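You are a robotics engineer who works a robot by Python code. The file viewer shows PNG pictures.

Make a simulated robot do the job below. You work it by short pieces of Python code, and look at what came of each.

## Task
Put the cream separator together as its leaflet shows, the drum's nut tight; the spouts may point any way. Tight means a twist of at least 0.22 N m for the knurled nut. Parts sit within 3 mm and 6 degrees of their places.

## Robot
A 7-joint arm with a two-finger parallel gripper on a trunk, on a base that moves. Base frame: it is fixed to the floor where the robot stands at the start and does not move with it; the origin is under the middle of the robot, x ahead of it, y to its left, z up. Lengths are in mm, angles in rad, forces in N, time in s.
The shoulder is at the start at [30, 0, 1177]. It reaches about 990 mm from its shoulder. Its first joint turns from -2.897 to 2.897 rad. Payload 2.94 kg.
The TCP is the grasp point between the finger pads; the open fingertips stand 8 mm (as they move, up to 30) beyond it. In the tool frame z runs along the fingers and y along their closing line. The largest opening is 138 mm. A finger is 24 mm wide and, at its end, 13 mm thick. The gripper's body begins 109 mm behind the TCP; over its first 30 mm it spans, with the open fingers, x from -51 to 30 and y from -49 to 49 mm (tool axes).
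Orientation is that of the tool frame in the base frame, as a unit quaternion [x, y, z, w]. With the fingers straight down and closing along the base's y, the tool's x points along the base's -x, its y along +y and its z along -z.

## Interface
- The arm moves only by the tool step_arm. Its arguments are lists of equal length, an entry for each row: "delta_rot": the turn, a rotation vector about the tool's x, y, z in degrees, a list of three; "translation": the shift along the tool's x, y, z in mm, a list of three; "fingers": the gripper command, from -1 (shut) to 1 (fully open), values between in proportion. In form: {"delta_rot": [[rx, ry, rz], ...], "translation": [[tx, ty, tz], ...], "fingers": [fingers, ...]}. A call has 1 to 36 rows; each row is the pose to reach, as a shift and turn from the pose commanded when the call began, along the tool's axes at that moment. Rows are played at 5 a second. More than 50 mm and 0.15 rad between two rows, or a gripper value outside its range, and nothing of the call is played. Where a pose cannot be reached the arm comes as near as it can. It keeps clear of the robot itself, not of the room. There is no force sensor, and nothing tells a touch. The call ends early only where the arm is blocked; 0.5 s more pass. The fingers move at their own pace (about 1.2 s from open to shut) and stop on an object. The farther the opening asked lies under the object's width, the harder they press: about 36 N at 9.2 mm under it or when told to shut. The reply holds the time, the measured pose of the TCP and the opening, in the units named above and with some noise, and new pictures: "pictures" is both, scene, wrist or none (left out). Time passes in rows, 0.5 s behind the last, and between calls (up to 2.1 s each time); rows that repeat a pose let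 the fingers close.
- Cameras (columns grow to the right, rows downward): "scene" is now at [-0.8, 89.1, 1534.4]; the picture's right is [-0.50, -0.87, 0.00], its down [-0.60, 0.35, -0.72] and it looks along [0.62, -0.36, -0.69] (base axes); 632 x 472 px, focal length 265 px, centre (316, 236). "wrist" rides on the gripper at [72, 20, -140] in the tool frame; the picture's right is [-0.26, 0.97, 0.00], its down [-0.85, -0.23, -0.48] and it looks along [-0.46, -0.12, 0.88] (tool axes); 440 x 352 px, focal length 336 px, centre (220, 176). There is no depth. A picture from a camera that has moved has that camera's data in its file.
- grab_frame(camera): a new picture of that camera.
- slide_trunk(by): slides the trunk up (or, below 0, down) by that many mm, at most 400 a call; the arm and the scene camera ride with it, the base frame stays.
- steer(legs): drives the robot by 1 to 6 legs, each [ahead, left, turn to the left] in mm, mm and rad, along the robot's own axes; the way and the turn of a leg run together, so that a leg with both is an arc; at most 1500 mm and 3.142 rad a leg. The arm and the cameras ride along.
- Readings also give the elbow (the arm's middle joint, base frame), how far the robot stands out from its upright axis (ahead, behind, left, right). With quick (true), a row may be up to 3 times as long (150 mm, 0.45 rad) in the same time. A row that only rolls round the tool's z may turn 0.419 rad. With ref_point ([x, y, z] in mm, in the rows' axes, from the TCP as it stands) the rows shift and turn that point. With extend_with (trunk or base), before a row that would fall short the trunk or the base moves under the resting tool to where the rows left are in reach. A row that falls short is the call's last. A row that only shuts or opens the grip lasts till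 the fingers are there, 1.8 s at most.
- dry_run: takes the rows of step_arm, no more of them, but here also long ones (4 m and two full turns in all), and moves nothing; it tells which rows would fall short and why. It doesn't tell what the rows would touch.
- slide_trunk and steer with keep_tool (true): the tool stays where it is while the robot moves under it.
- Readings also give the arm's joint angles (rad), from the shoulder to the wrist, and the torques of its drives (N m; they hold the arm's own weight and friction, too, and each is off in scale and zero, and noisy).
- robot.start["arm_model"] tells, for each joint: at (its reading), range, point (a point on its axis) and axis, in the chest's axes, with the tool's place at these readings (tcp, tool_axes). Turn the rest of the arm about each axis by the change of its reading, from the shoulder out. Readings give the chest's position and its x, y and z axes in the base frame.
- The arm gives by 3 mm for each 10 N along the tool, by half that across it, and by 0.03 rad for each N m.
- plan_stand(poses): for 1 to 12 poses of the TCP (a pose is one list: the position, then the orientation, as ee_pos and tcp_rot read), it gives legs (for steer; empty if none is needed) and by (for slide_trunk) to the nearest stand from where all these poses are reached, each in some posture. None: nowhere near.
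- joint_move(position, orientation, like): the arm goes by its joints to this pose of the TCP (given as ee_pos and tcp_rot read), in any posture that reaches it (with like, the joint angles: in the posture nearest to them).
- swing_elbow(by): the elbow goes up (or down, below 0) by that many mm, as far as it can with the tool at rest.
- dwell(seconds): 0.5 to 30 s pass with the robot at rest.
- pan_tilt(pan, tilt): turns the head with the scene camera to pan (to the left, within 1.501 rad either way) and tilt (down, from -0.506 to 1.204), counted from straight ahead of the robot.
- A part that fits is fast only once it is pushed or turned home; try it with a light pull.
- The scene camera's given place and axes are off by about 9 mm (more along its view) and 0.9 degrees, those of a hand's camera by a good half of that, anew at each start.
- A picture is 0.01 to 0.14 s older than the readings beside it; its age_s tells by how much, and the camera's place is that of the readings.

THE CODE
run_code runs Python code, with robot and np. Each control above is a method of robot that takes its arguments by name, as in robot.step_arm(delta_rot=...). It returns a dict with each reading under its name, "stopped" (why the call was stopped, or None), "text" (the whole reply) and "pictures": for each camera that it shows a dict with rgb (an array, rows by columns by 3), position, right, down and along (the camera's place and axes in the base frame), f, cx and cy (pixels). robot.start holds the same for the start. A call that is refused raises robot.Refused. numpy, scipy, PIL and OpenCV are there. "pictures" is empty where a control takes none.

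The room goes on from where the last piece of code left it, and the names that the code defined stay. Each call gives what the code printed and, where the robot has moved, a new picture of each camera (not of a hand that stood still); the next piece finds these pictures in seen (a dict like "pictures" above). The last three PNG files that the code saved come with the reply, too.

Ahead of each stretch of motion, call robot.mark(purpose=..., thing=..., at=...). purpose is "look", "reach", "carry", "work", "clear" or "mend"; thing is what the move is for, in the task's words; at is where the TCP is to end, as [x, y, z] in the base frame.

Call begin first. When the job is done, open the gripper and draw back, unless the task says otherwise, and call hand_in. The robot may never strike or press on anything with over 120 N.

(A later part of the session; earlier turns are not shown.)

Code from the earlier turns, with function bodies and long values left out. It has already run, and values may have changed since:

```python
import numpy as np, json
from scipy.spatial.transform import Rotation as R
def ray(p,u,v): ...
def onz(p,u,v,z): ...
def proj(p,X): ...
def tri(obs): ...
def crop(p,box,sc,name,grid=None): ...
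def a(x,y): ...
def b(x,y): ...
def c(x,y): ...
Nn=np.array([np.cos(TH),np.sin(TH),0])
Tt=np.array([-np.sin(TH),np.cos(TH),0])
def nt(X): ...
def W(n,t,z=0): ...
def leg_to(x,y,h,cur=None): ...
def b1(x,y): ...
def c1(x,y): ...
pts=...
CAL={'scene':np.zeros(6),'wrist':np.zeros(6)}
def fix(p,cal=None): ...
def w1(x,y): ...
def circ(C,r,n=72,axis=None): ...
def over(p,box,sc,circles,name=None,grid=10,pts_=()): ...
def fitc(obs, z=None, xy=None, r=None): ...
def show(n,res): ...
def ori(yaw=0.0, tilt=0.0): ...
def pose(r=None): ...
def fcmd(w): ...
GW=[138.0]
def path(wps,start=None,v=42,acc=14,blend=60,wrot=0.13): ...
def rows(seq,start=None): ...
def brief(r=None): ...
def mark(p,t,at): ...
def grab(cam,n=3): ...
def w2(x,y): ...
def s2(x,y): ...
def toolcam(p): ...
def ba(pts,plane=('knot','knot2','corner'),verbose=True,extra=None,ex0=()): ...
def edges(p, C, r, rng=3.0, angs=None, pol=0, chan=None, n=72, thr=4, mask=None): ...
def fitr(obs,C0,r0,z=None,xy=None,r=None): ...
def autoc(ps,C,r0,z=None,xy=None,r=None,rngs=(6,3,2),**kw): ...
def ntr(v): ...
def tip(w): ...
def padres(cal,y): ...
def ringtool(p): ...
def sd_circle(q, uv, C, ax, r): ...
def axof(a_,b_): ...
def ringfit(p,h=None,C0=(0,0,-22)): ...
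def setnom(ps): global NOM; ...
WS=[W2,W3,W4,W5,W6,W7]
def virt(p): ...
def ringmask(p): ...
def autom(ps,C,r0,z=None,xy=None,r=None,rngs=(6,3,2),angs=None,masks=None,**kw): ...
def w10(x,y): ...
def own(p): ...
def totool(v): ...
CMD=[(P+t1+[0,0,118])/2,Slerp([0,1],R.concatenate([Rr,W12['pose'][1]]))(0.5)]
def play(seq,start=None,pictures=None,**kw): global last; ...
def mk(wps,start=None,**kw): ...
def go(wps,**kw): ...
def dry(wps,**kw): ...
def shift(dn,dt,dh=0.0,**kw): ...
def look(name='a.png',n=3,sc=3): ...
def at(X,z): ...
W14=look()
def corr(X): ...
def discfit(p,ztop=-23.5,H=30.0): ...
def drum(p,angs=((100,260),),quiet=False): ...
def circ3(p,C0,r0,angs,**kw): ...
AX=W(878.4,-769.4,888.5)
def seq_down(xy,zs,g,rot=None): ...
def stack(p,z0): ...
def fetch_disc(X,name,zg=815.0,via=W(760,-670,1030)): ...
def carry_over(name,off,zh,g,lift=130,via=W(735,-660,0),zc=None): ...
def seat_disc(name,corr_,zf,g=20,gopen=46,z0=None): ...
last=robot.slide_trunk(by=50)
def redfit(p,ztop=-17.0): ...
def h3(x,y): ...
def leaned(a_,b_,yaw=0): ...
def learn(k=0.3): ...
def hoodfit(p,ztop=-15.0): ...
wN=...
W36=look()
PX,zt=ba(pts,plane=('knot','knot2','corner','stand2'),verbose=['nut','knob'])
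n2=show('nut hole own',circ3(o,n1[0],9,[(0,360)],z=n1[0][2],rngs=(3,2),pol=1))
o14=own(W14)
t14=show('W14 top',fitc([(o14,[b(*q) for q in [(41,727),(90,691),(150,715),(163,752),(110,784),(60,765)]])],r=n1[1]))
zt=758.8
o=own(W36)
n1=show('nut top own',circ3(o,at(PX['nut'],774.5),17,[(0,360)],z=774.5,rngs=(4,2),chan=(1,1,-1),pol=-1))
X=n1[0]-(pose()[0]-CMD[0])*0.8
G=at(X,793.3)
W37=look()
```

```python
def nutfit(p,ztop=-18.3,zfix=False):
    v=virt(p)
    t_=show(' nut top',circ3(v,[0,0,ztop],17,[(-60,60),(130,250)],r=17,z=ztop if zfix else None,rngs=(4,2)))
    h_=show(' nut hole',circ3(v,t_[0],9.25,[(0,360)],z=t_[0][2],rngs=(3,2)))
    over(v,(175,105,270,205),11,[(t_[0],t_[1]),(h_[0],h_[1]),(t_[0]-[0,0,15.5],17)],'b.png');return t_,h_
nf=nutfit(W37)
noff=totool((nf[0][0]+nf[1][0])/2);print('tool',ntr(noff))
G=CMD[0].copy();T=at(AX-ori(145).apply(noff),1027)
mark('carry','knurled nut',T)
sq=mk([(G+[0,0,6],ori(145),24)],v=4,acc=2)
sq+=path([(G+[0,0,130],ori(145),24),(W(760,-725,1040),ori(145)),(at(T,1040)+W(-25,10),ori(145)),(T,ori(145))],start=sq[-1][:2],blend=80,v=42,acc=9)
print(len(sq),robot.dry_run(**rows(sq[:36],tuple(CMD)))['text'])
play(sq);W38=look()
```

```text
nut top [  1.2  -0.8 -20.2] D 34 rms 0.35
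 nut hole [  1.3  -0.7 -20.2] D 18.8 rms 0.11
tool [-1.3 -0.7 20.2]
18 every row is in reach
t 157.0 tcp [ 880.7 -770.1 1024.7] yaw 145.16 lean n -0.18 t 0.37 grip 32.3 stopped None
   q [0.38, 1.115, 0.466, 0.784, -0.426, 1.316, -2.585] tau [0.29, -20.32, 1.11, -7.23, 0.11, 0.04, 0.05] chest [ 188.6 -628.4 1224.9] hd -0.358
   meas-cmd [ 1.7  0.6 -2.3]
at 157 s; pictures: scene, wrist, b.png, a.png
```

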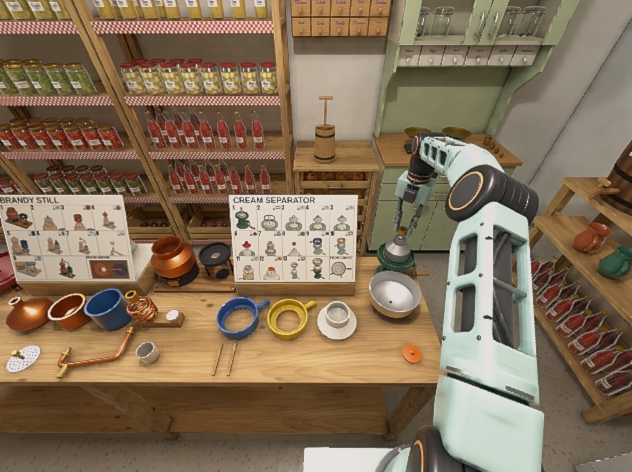

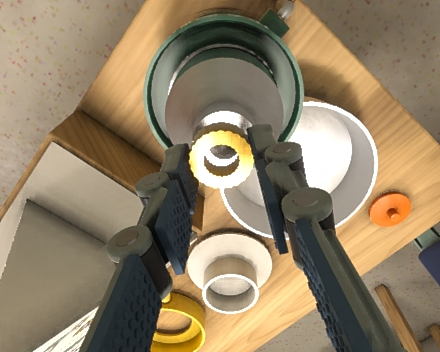

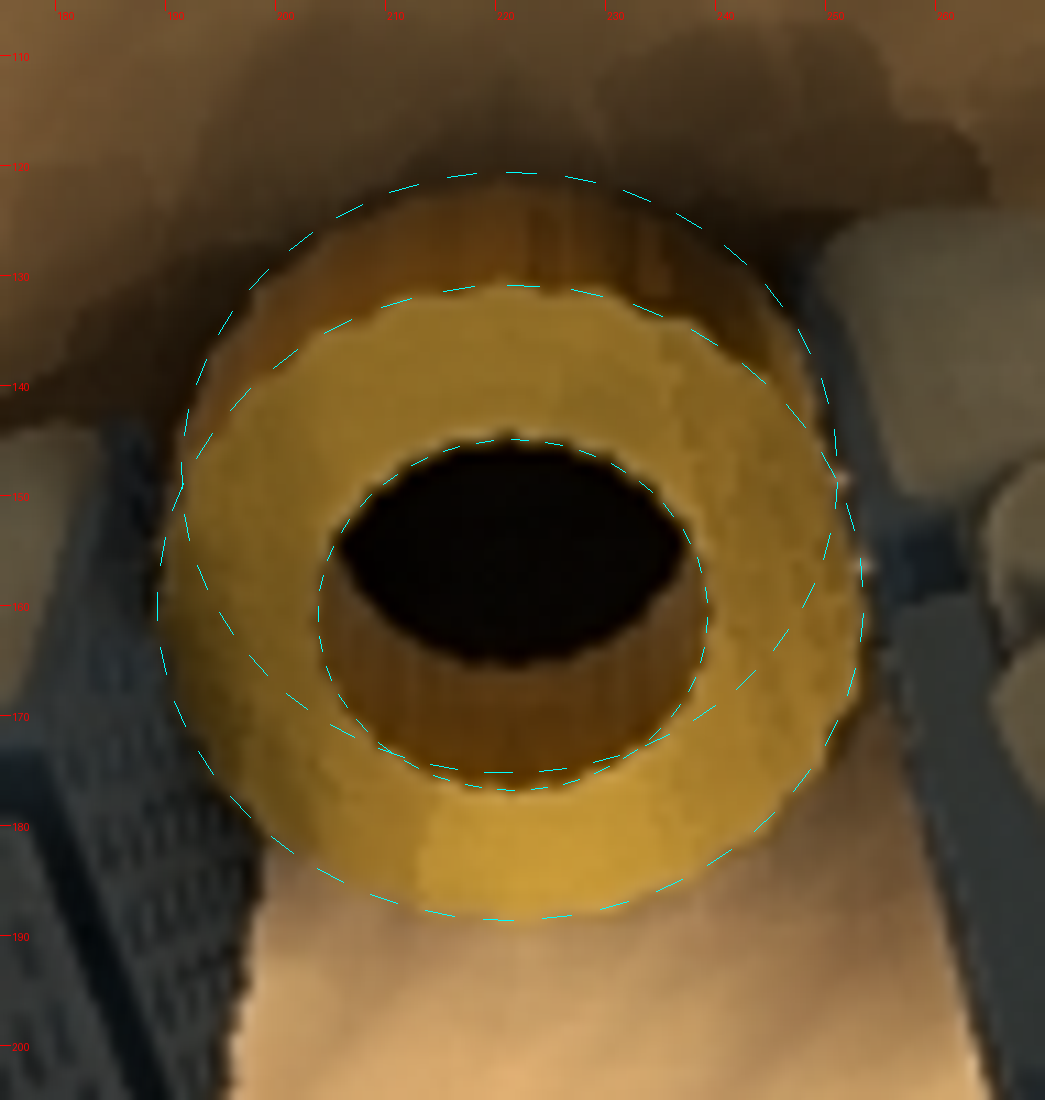

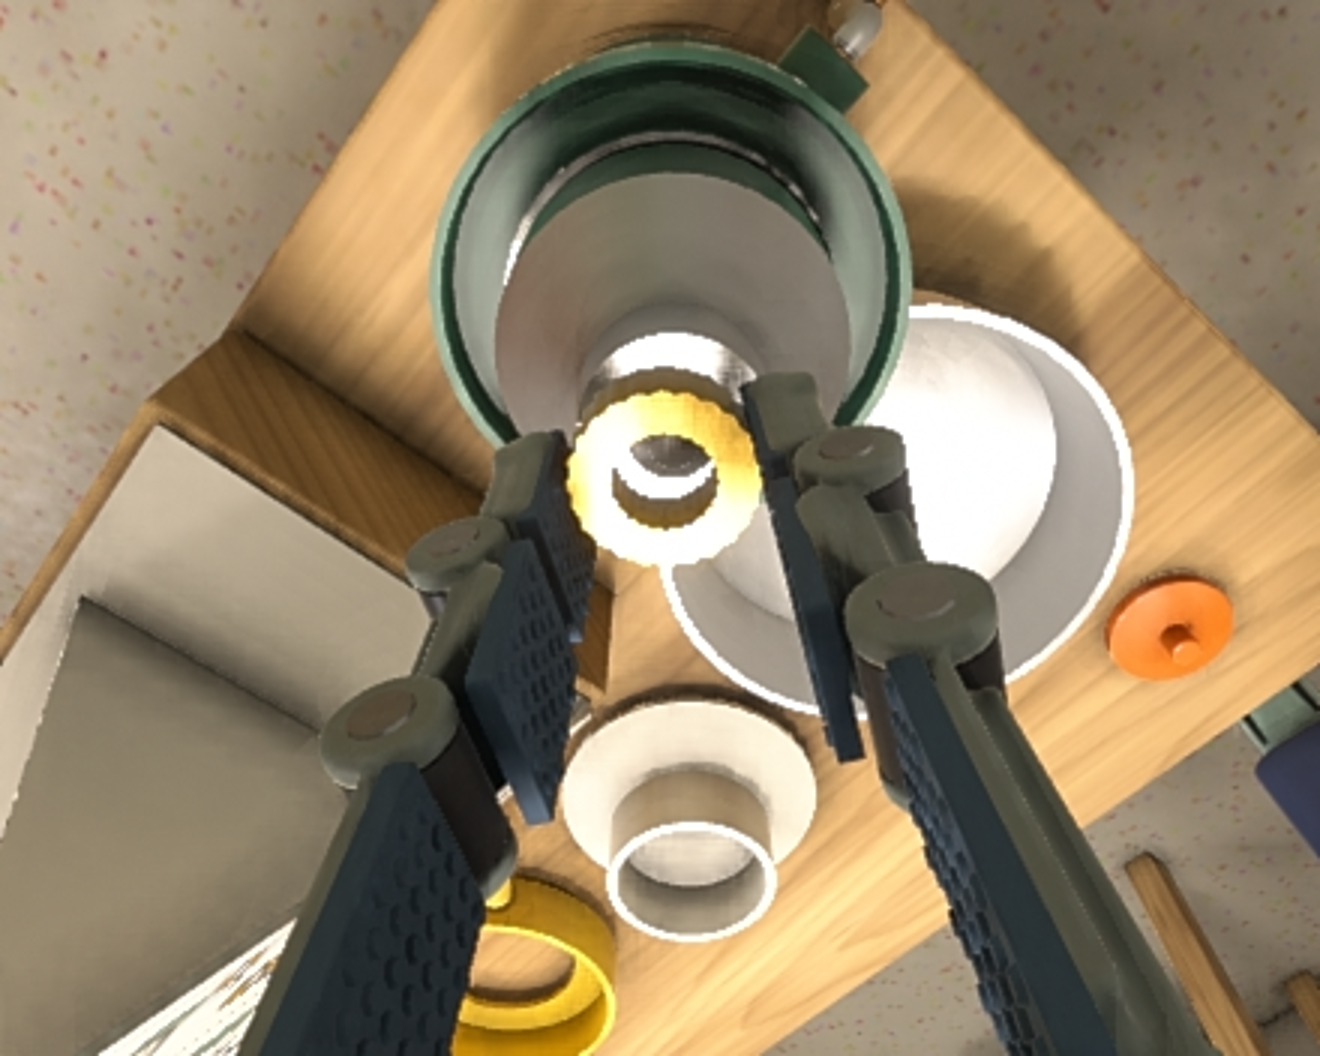

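```python
def yawof(p=None):
    Rr=(p['pose'] if p else pose())[1];y=Rr.apply([0,1,0]);return np.degrees(np.arctan2(-y@Nn,y@Tt))
def ya(p,angs): y=yawof(p);return [(a0+y,a1+y) for a0,a1 in angs]
def axis_now(p,img=True):
    o=own(p)
    g1=show(' green inner',circ3(o,at(AX,893.5),62.45,ya(p,[(85,275)]),z=893.5,rngs=(4,2,2)))
    s1=show(' shoulder',circ3(o,at(g1[0],927.8),43.6,ya(p,[(100,265)]),z=927.8,rngs=(3,2)))
    s2=show(' shoulder free z',circ3(o,at(g1[0],927.8),43.6,ya(p,[(100,265)]),r=43.6,rngs=(3,2)))
    if img: over(o,(135,5,315,200),6,[(g1[0],g1[1]),(s1[0],s1[1]),(at(s1[0],970.8),20)],'c.png')
    return g1,s1
nf=nutfit(W38,-19.3,True);noff=totool((nf[0][0]+nf[1][0])/2);print('tool',ntr(noff))
g1,s1=axis_now(W38)
P,Rr=pose();print('nut',nt(P+Rr.apply(noff)),'nut bottom',nt(P+Rr.apply(noff+[0,0,14.5])))
show(' collar',circ3(own(W38),at(s1[0],970.8),20,ya(W38,[(145,235)]),z=970.8,r=20,rngs=(3,2),pol=-1))
```

```text
nut top [  0.8  -0.6 -19.3] D 34 rms 0.41
 nut hole [  0.8  -0.5 -19.3] D 18.5 rms 0.16
tool [-0.8 -0.5 19.3]
 green inner [ 876.9 -767.7  893.5] D 125.1 rms 0.11
 shoulder [ 875.8 -766.9  927.8] D 87.2 rms 0.13
 shoulder free z [ 875.8 -766.9  927.8] D 87.2 rms 0.13
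nut [ 880.3 -769.1 1005.4] nut bottom [ 880.3 -769.   990.9]
 collar [ 876.2 -767.3  970.8] D 40 rms 0.1
at 157 s; pictures: b.png, c.png
```

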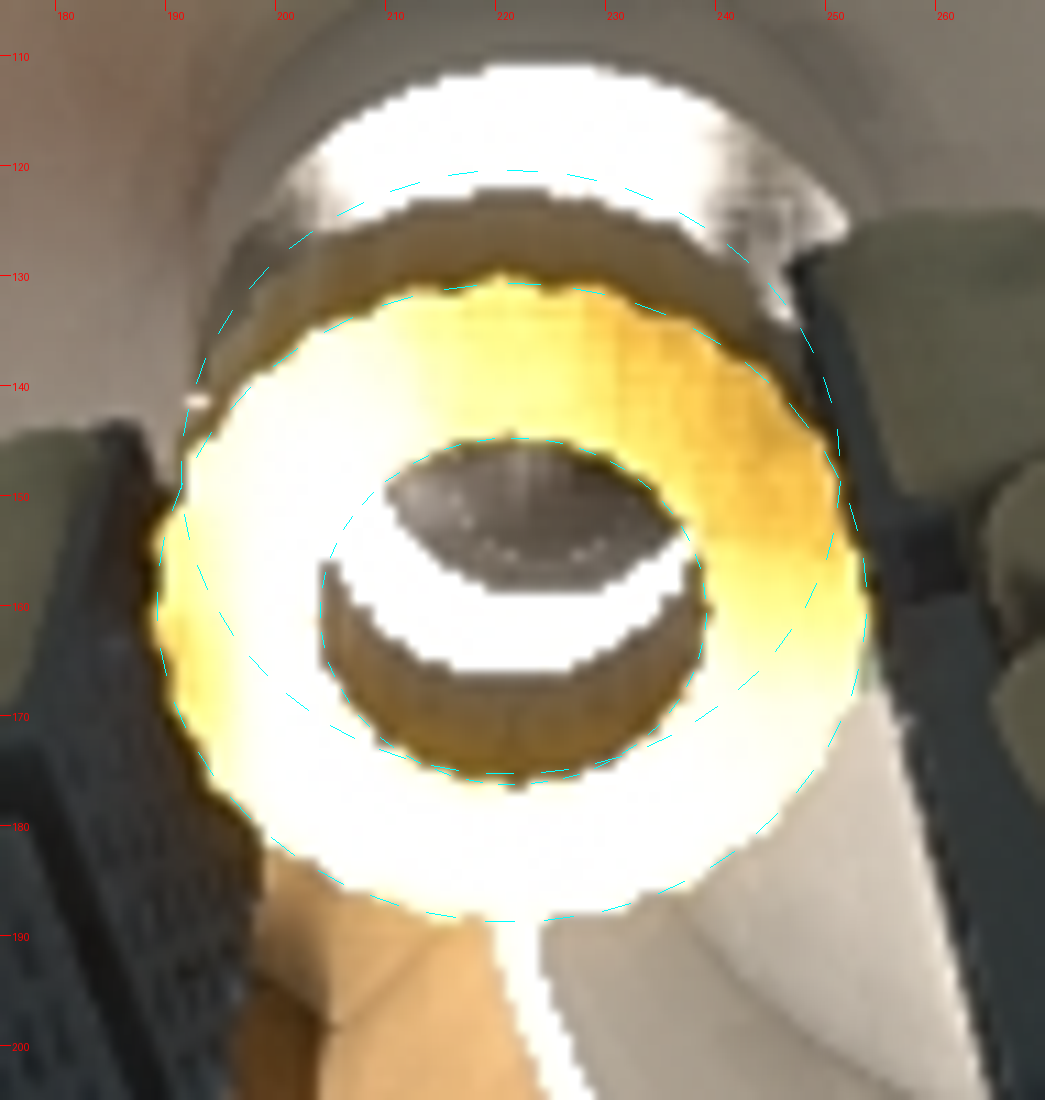

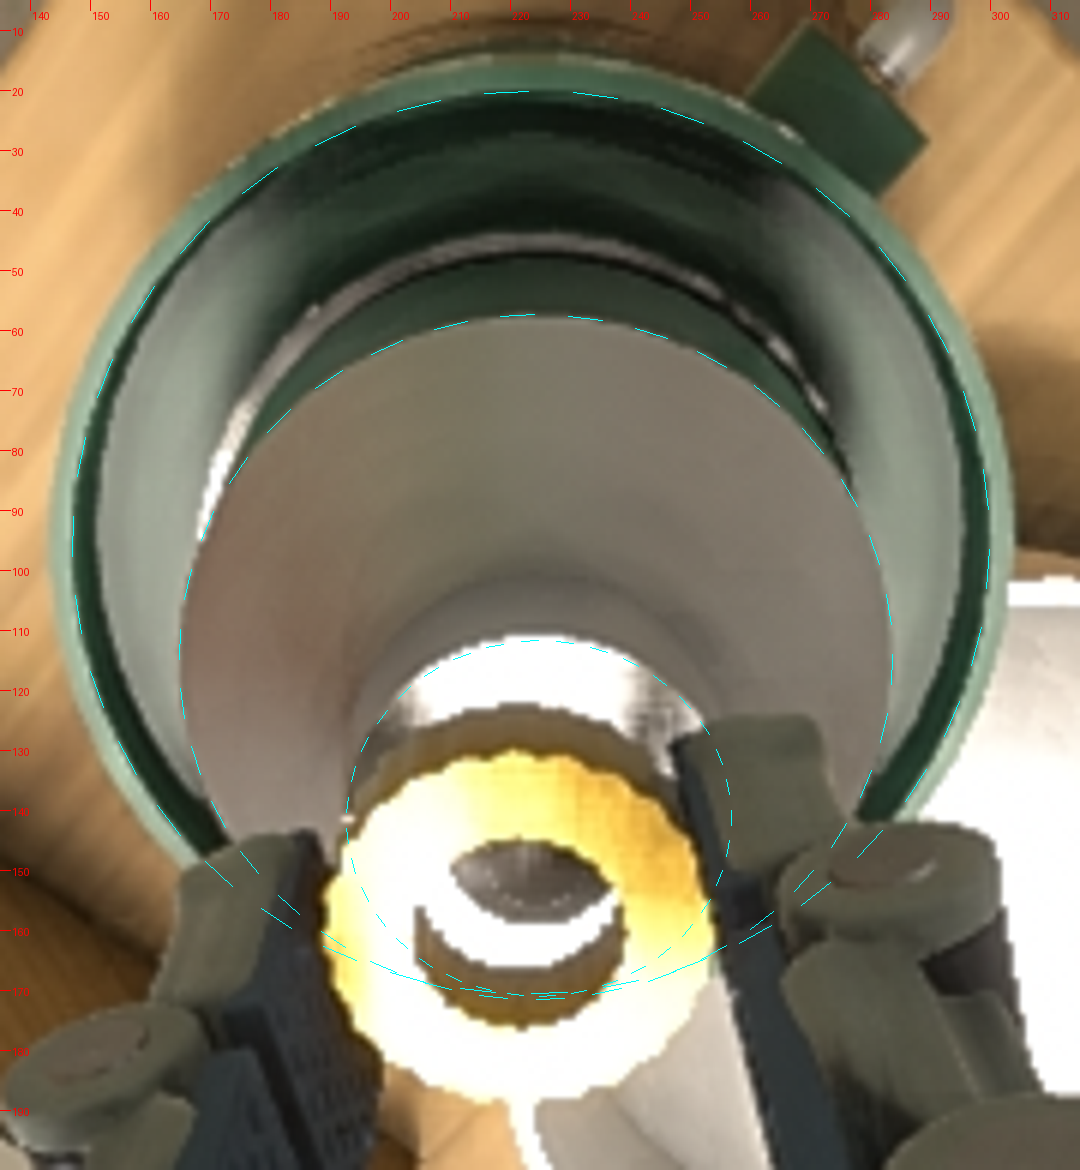

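```python
tg=CMD[0]+W(-3.7,1.5);dz=CMD[0][2]-pose()[0][2]
mark('carry','knurled nut',at(tg,1009))
rot=ori(145)*R.from_rotvec(0.5*(pose()[1].inv()*ori(145)).as_rotvec())
play([(at(tg,z),rot,24) for z in (1025,1021,1017.5)])
W39=look()
nf=nutfit(W39,-19.3,True);g1,s1=axis_now(W39)
P,Rr=pose();print('nut',nt(P+Rr.apply(noff)),'nut bottom',nt(P+Rr.apply(noff+[0,0,14])))
show(' collar',circ3(own(W39),at(s1[0],970.8),20,ya(W39,[(145,235)]),z=970.8,r=20,rngs=(3,2),pol=-1));
```

```text
t 157.8 tcp [ 877.  -769.  1015.9] yaw 145.06 lean n -0.18 t 0.37 grip 32.3 stopped None
   q [0.389, 1.103, 0.464, 0.834, -0.426, 1.279, -2.573] tau [0.05, -20.34, 2.16, -7.44, 0.17, 0.02, 0.09] chest [ 188.5 -628.5 1224.9] hd -0.358
   meas-cmd [ 1.7  0.2 -1.6]
 nut top [  0.9  -0.6 -19.3] D 34 rms 0.39
 nut hole [  0.7  -0.5 -19.3] D 18.5 rms 0.2
 green inner [ 877.7 -768.6  893.5] D 124.8 rms 0.08
 shoulder [ 876.7 -767.8  927.8] D 86.9 rms 0.14
 shoulder free z [ 876.5 -767.6  927.1] D 87.2 rms 0.14
nut [ 876.6 -768.   996.6] nut bottom [ 876.5 -767.9  982.6]
 collar [ 877.7 -767.3  970.8] D 40 rms 0.65
at 158 s; pictures: scene, wrist, a.png, b.png, c.png
```

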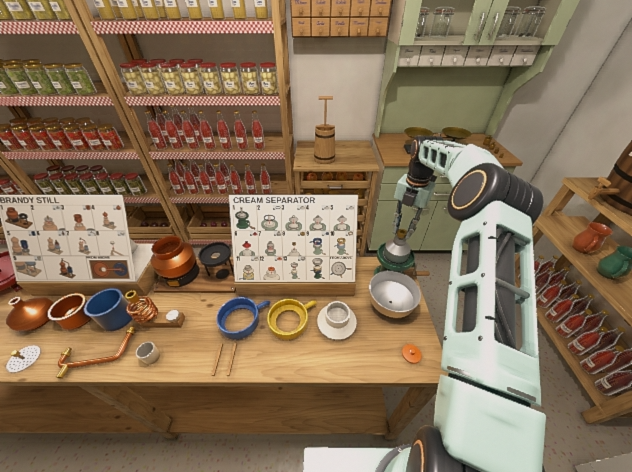

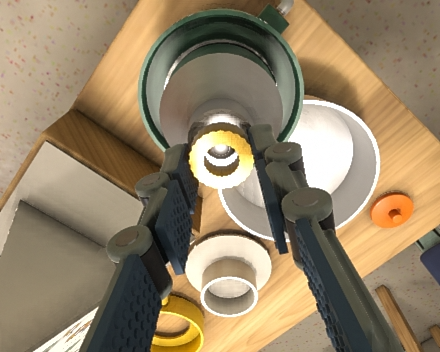

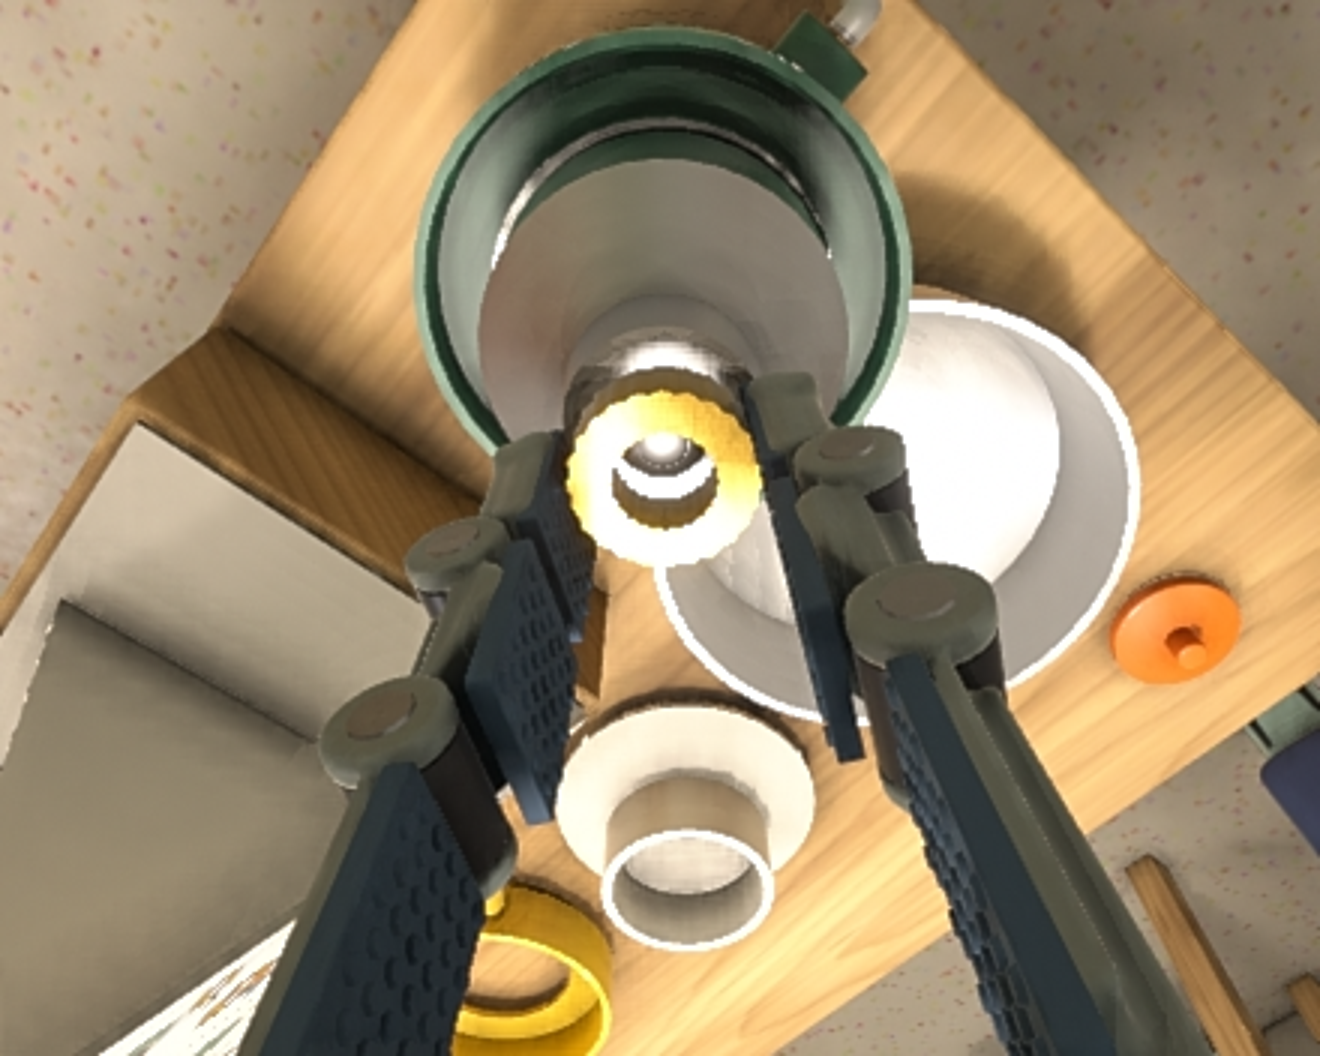

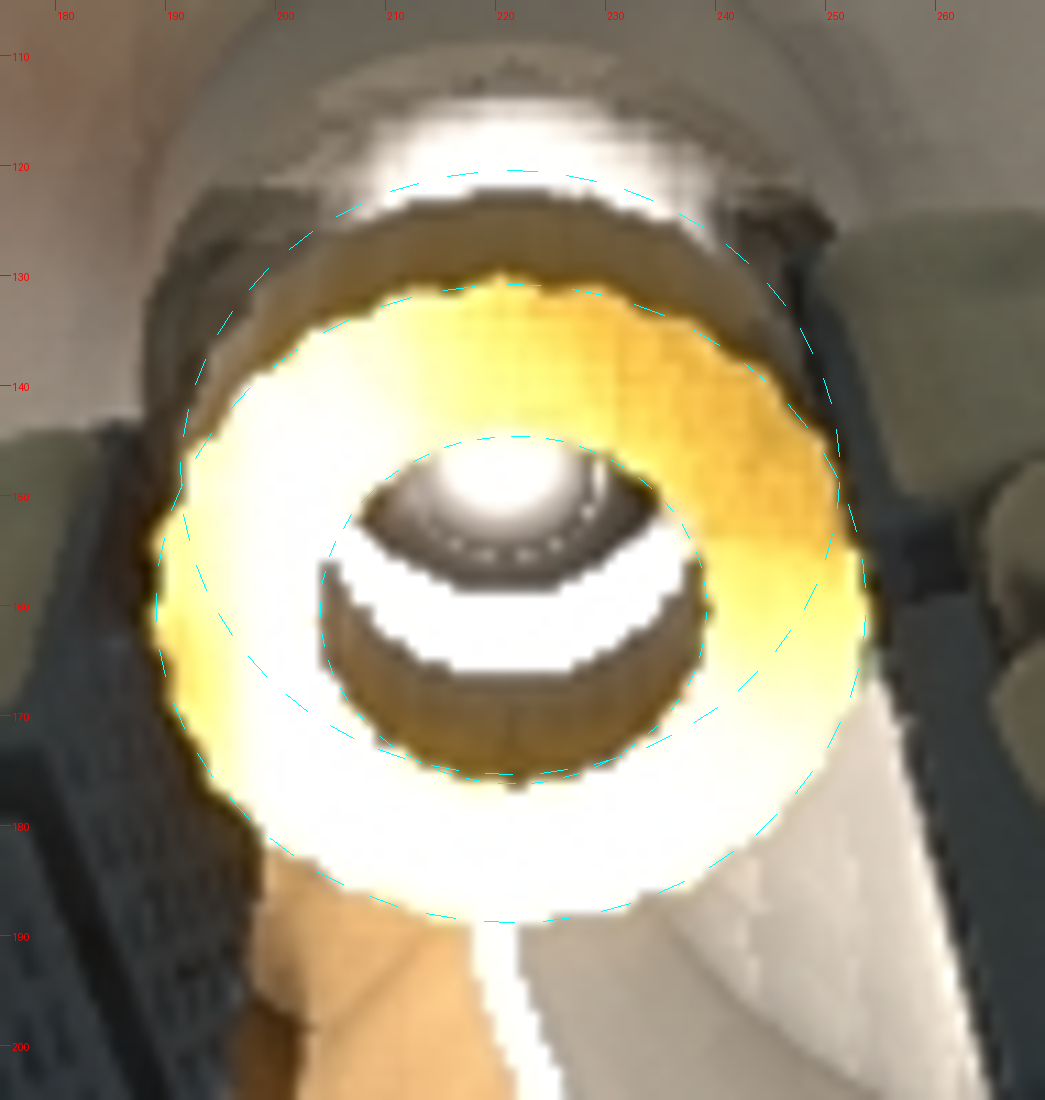

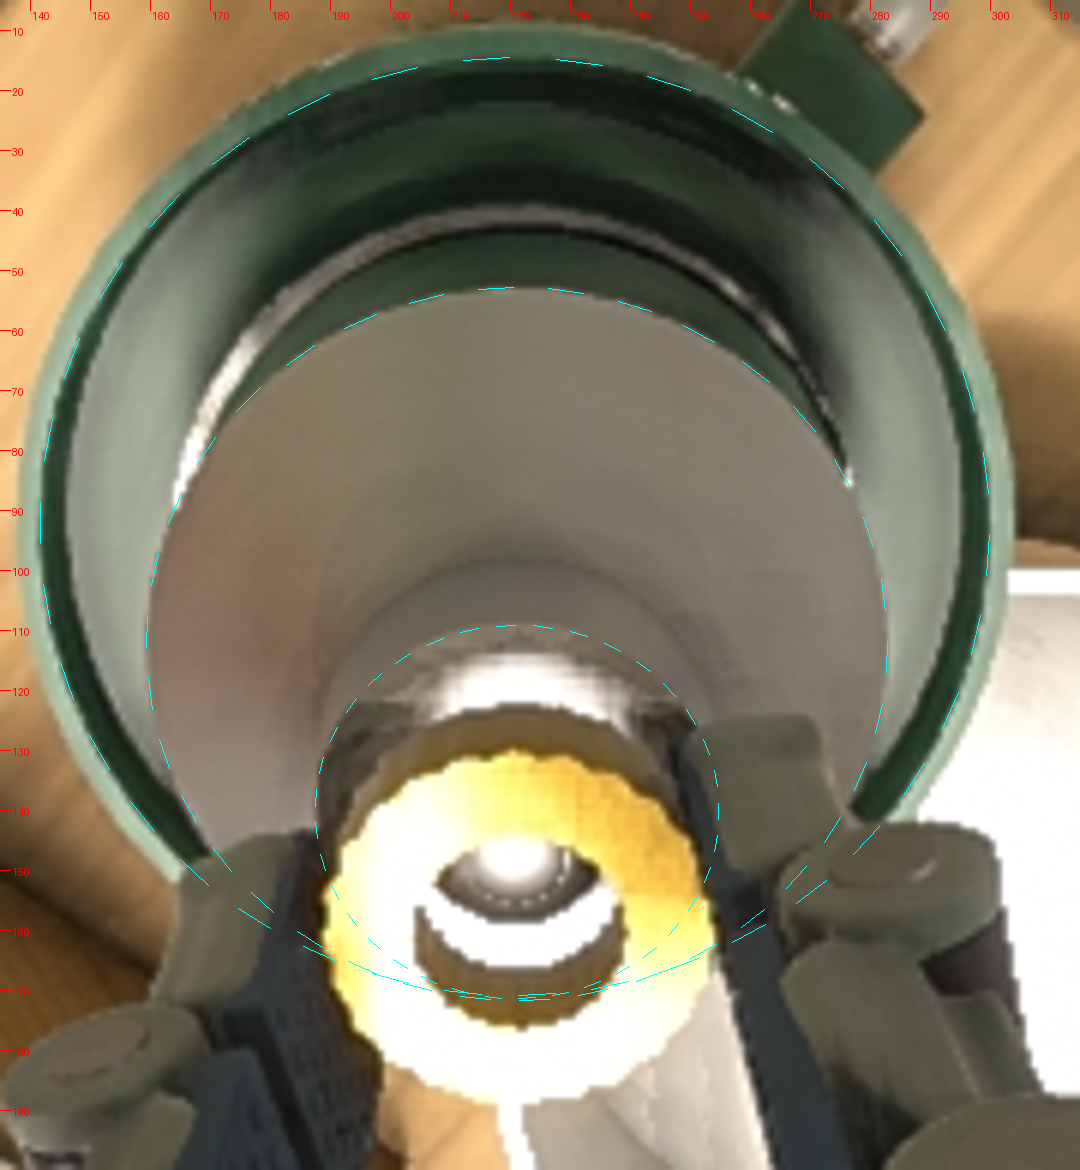

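```python
tg=CMD[0]+W(0.6,-0.4)
mark('carry','knurled nut',at(tg,1008))
play([(at(tg,z),CMD[1],24) for z in (1014.5,1011.5,1009.5,1008.5)])
W40=look()
nf=nutfit(W40,-19.3,True);g1,s1=axis_now(W40)
P,Rr=pose();print('nut bottom',nt(P+Rr.apply(noff+[0,0,13.7])))
```

```text
t 158.8 tcp [ 876.4 -769.4 1009.8] yaw 145.16 lean n -0.16 t -0.33 grip 32.3 stopped None
   q [0.382, 1.112, 0.457, 0.84, -0.435, 1.265, -2.566] tau [1.68, -18.03, 0.28, -6.39, -0.63, 0.04, 0.09] chest [ 188. -628. 1225.] hd -0.358
   meas-cmd [0.4 0.3 1.3]
 nut top [  1.3  -0.6 -19.3] D 34 rms 0.32
 nut hole [  1.2  -0.4 -19.3] D 18.5 rms 0.17
 green inner [ 876.2 -769.2  893.5] D 125.3 rms 0.11
 shoulder [ 875.1 -768.3  927.8] D 87.4 rms 0.14
 shoulder free z [ 875.2 -768.4  928.3] D 87.2 rms 0.14
nut bottom [ 875.9 -768.7  976.8]
at 159 s; pictures: scene, wrist, a.png, b.png, c.png
```

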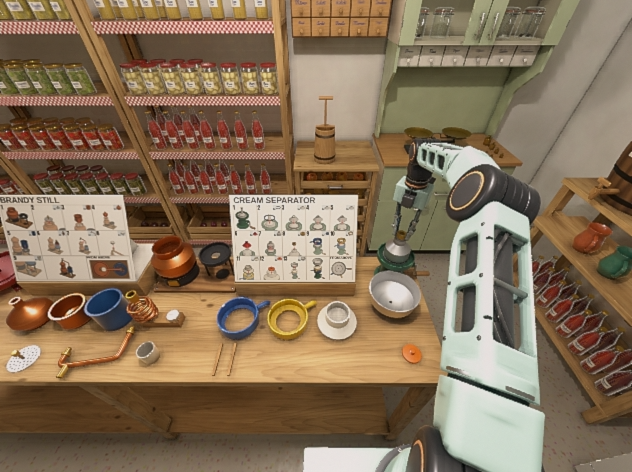

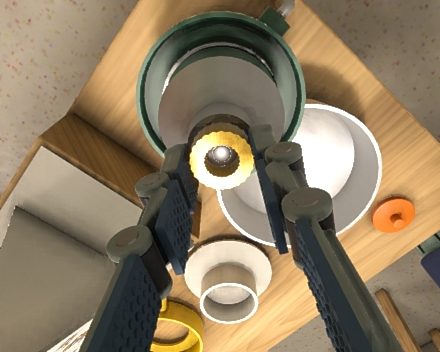

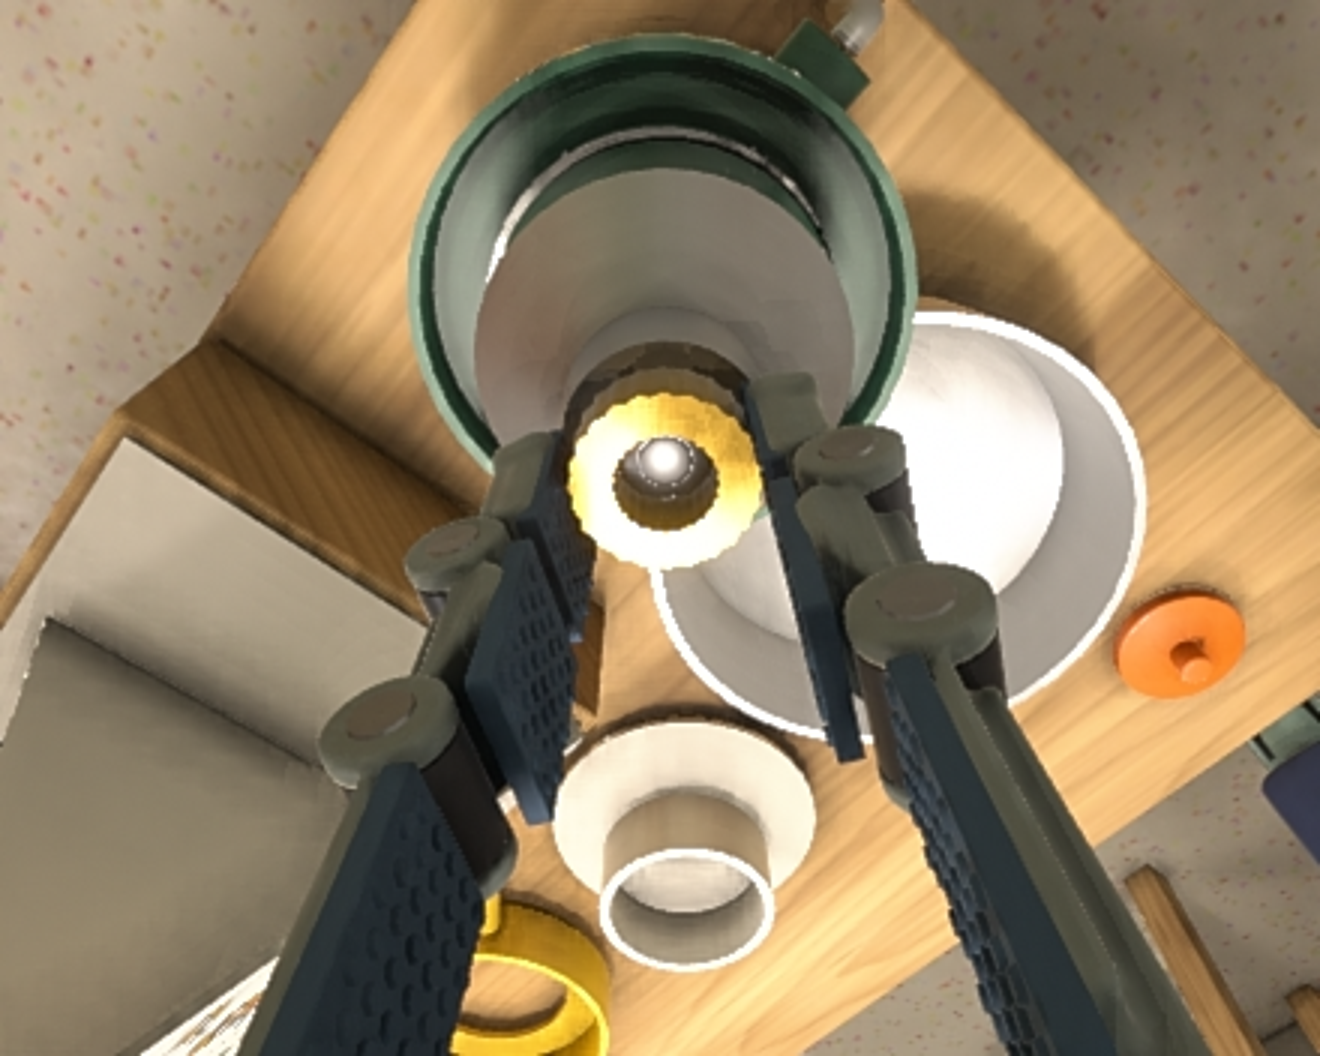

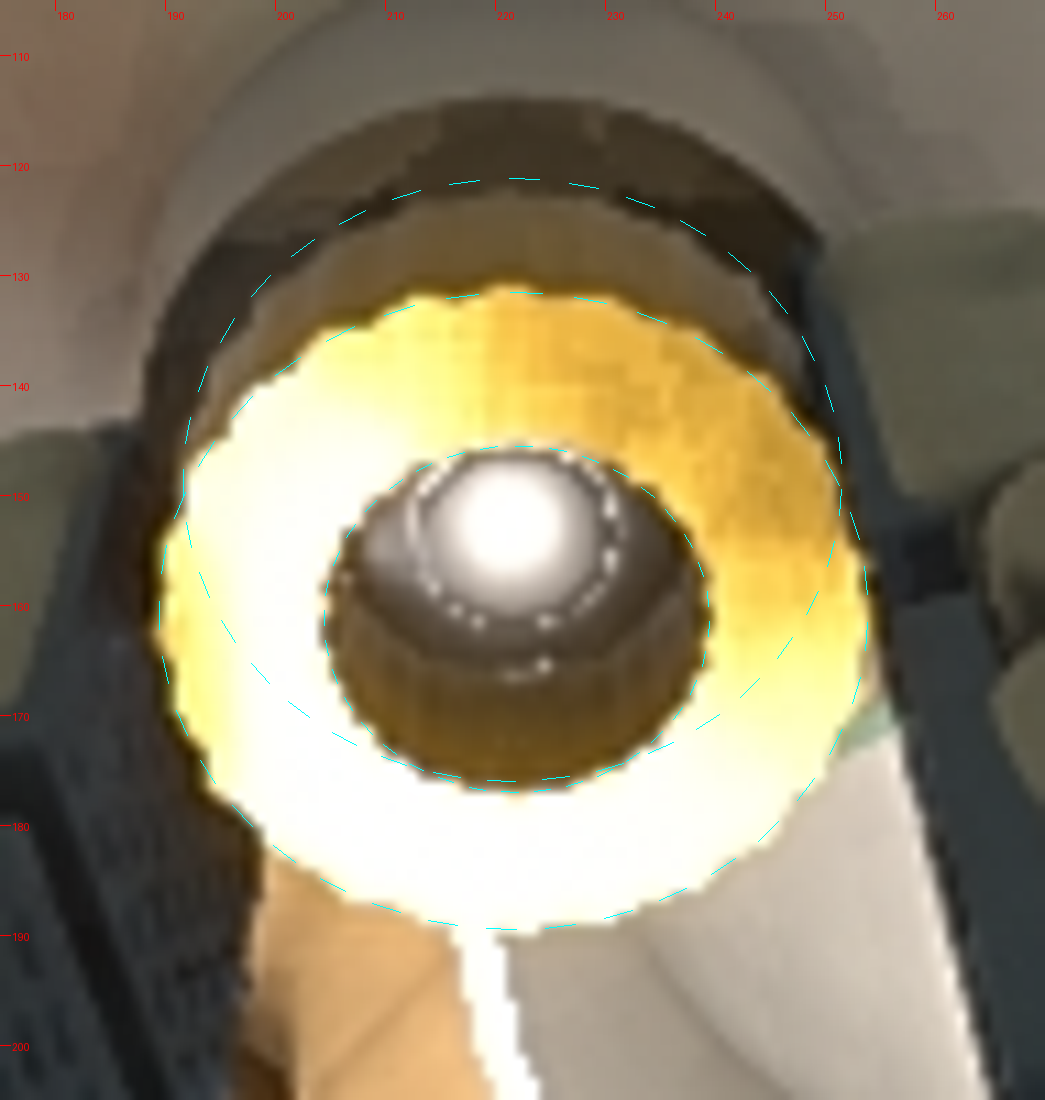

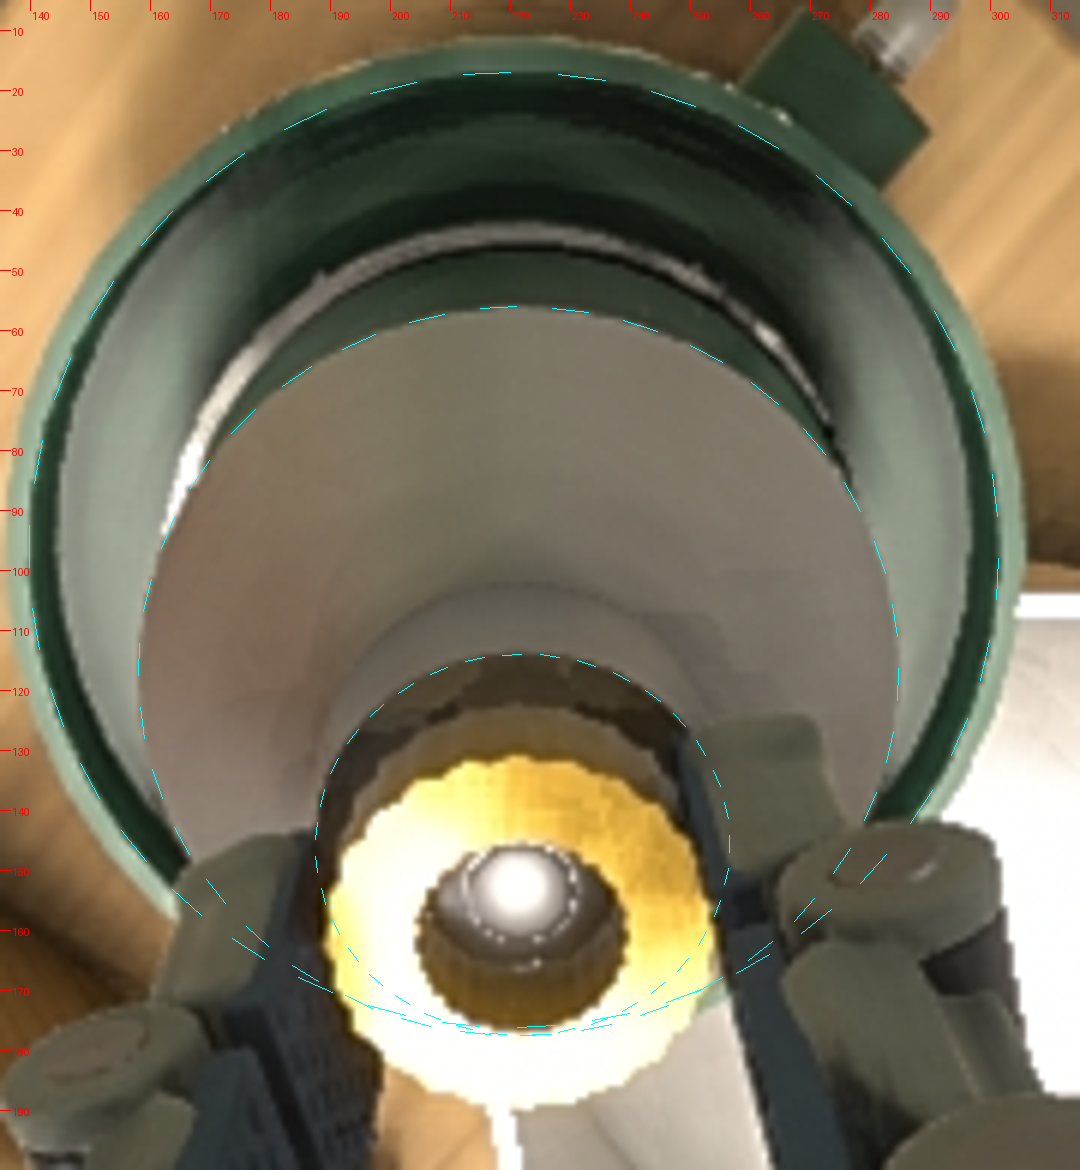

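```python
def roll(deg,dz=0.0,g=24,dxy=np.zeros(3),step=20.0,tail=()):
    # clockwise from above for deg>0; eased, about the tool's own axis
    global last
    p0,r0=CMD[0].copy(),CMD[1]
    m=1
    while True:
        st=np.array([min(step,7*(i+1),7*(m-i)) for i in range(m)],float)
        if st.sum()>=abs(deg):break
        m+=1
    u=np.cumsum(st)/st.sum()
    gs=g if np.ndim(g) else [g]*m
    sq=[(p0+dxy*min(1,k*4)+[0,0,dz*k],r0*R.from_rotvec([0,0,np.radians(deg*k)]),gs[min(i,len(gs)-1)]) for i,k in enumerate(u)]
    sq+=[(sq[-1][0]+[0,0,z],sq[-1][1],gg) for z,gg in tail]
    rw=rows(sq,tuple(CMD))
    for i,k in enumerate(list(u)+[1]*len(tail)): rw['delta_rot'][i]=[0.0,0.0,float(deg*k)]
    last=robot.step_arm(**rw);GW[0]=sq[-1][2];CMD[:]=sq[-1][:2]
    if last['stopped']: print(last['text'])
    brief();print('   meas-cmd',nt(pose()[0]-CMD[0]),'roll lag deg',round(np.degrees((pose()[1].inv()*CMD[1]).as_rotvec()[2]),2))
mark('work','knurled nut',at(CMD[0],1007))
try:
    roll(315,dz=-2.2,dxy=W(0,0.4))
except robot.Refused as e:
    print('refused',e)
W41=look()
```

```text
t 162.8 tcp [ 876.2 -770.7 1008. ] yaw -169.87 lean n 0.00 t 0.00 grip 32.3 stopped None
   q [0.014, 1.119, -0.494, 0.843, 0.464, 1.265, 2.564] tau [0.44, -17.32, -3.82, -5.2, 0.13, -0.13, 0.05] chest [ 187.9 -628.3 1224.9] hd -0.358
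   meas-cmd [ 0.3 -1.5  1.7] roll lag deg 0.21
at 163 s; pictures: scene, wrist, a.png
```

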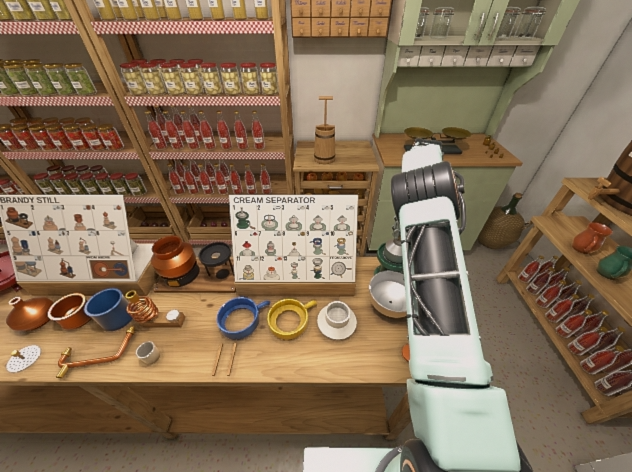

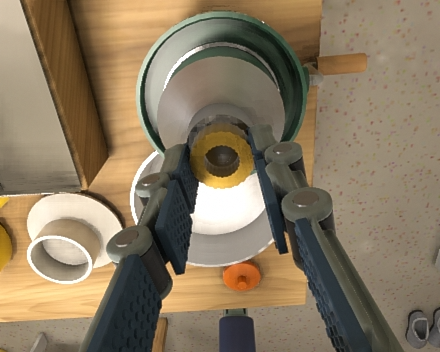

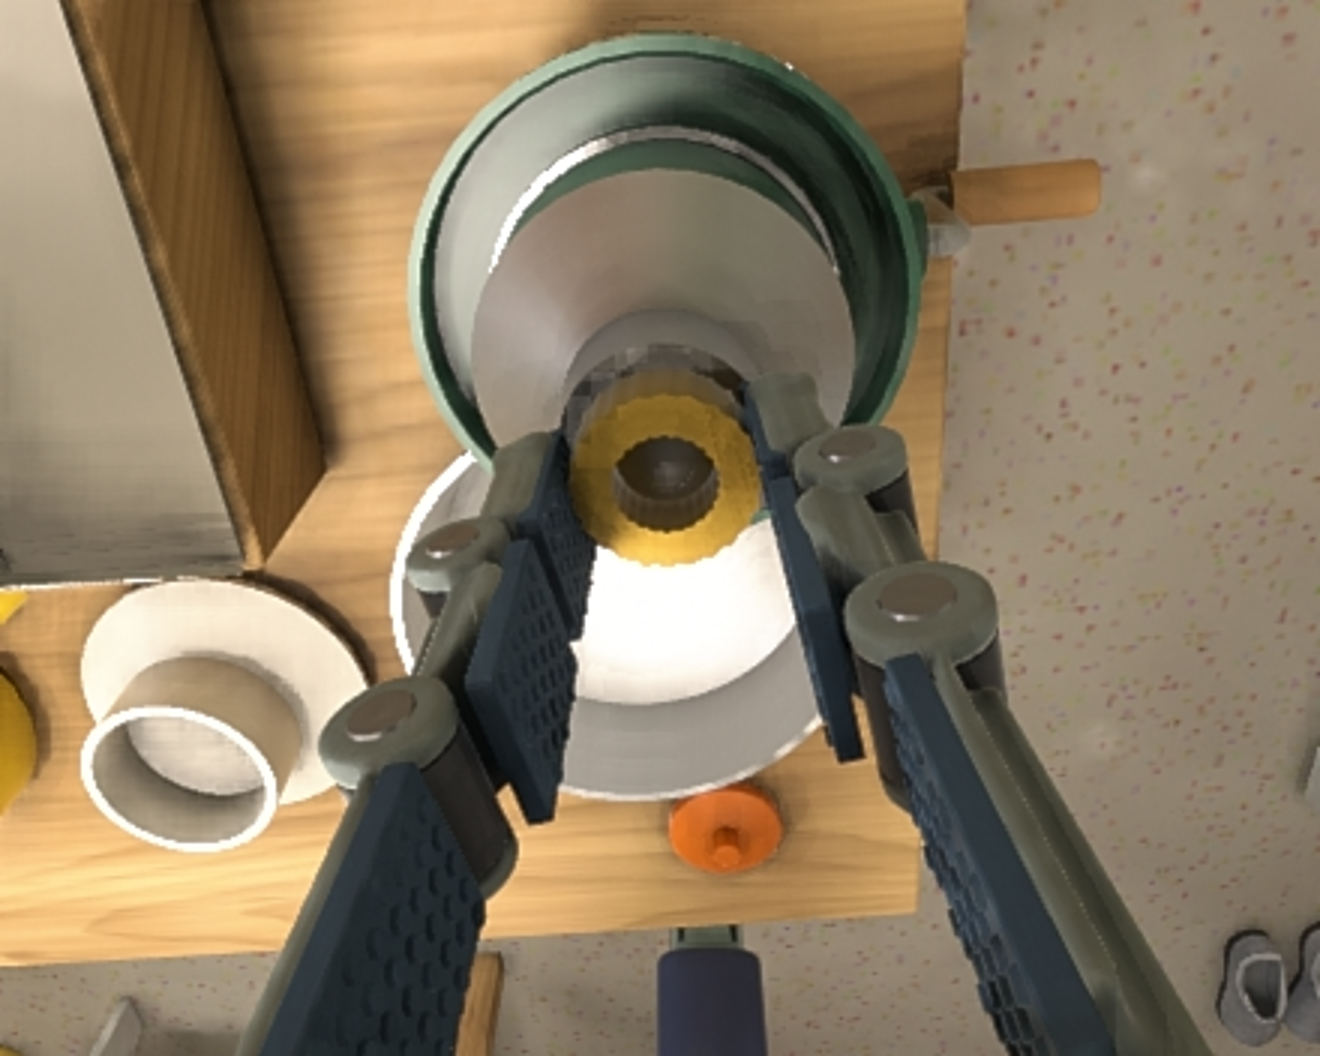

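```python
def gap(p):
    v=virt(p)
    s_=circ3(v,[1,-0.5,-81],43.6,[(100,265)],r=43.6,rngs=(4,2,2))
    g_=circ3(v,s_[0]-[0,0,34.3],62.5,[(85,275)],r=62.5,rngs=(3,2,2))
    h_=circ3(v,[1,-0.5,-19.3],9.25,[(0,360)],z=-19.3,rngs=(3,2))
    print('shoulder',nt(s_[0]),round(s_[2],2),'green',nt(g_[0]),round(g_[2],2),'nut hole',nt(h_[0]),round(2*h_[1],1))
    return s_,g_,h_
for p in (W39,W40,W41): gap(p)
X,e=tri([(fix(W37),*b(1155,862)),(fix(W38),*b(1142,862))]);print('bar',nt(X),e)
crop(W41,(175,100,270,205),11,'b.png',10);
```

```text
shoulder [  0.7  -0.6 -88.8] 0.13 green [  -1.    -0.4 -122.6] 0.08 nut hole [  0.7  -0.5 -19.3] 18.5
shoulder [  1.5  -0.6 -81.3] 0.15 green [   0.1   -0.7 -115.6] 0.09 nut hole [  1.2  -0.4 -19.3] 18.5
shoulder [  1.1  -0.8 -78.5] 0.15 green [   0.    -0.1 -113.8] 0.08 nut hole [  1.3  -0.5 -19.3] 18.7
bar [-236.7 -437.9  198.6] [array([0.2, 0.4]), array([-0.2, -0.3])]
at 163 s; pictures: b.png
```

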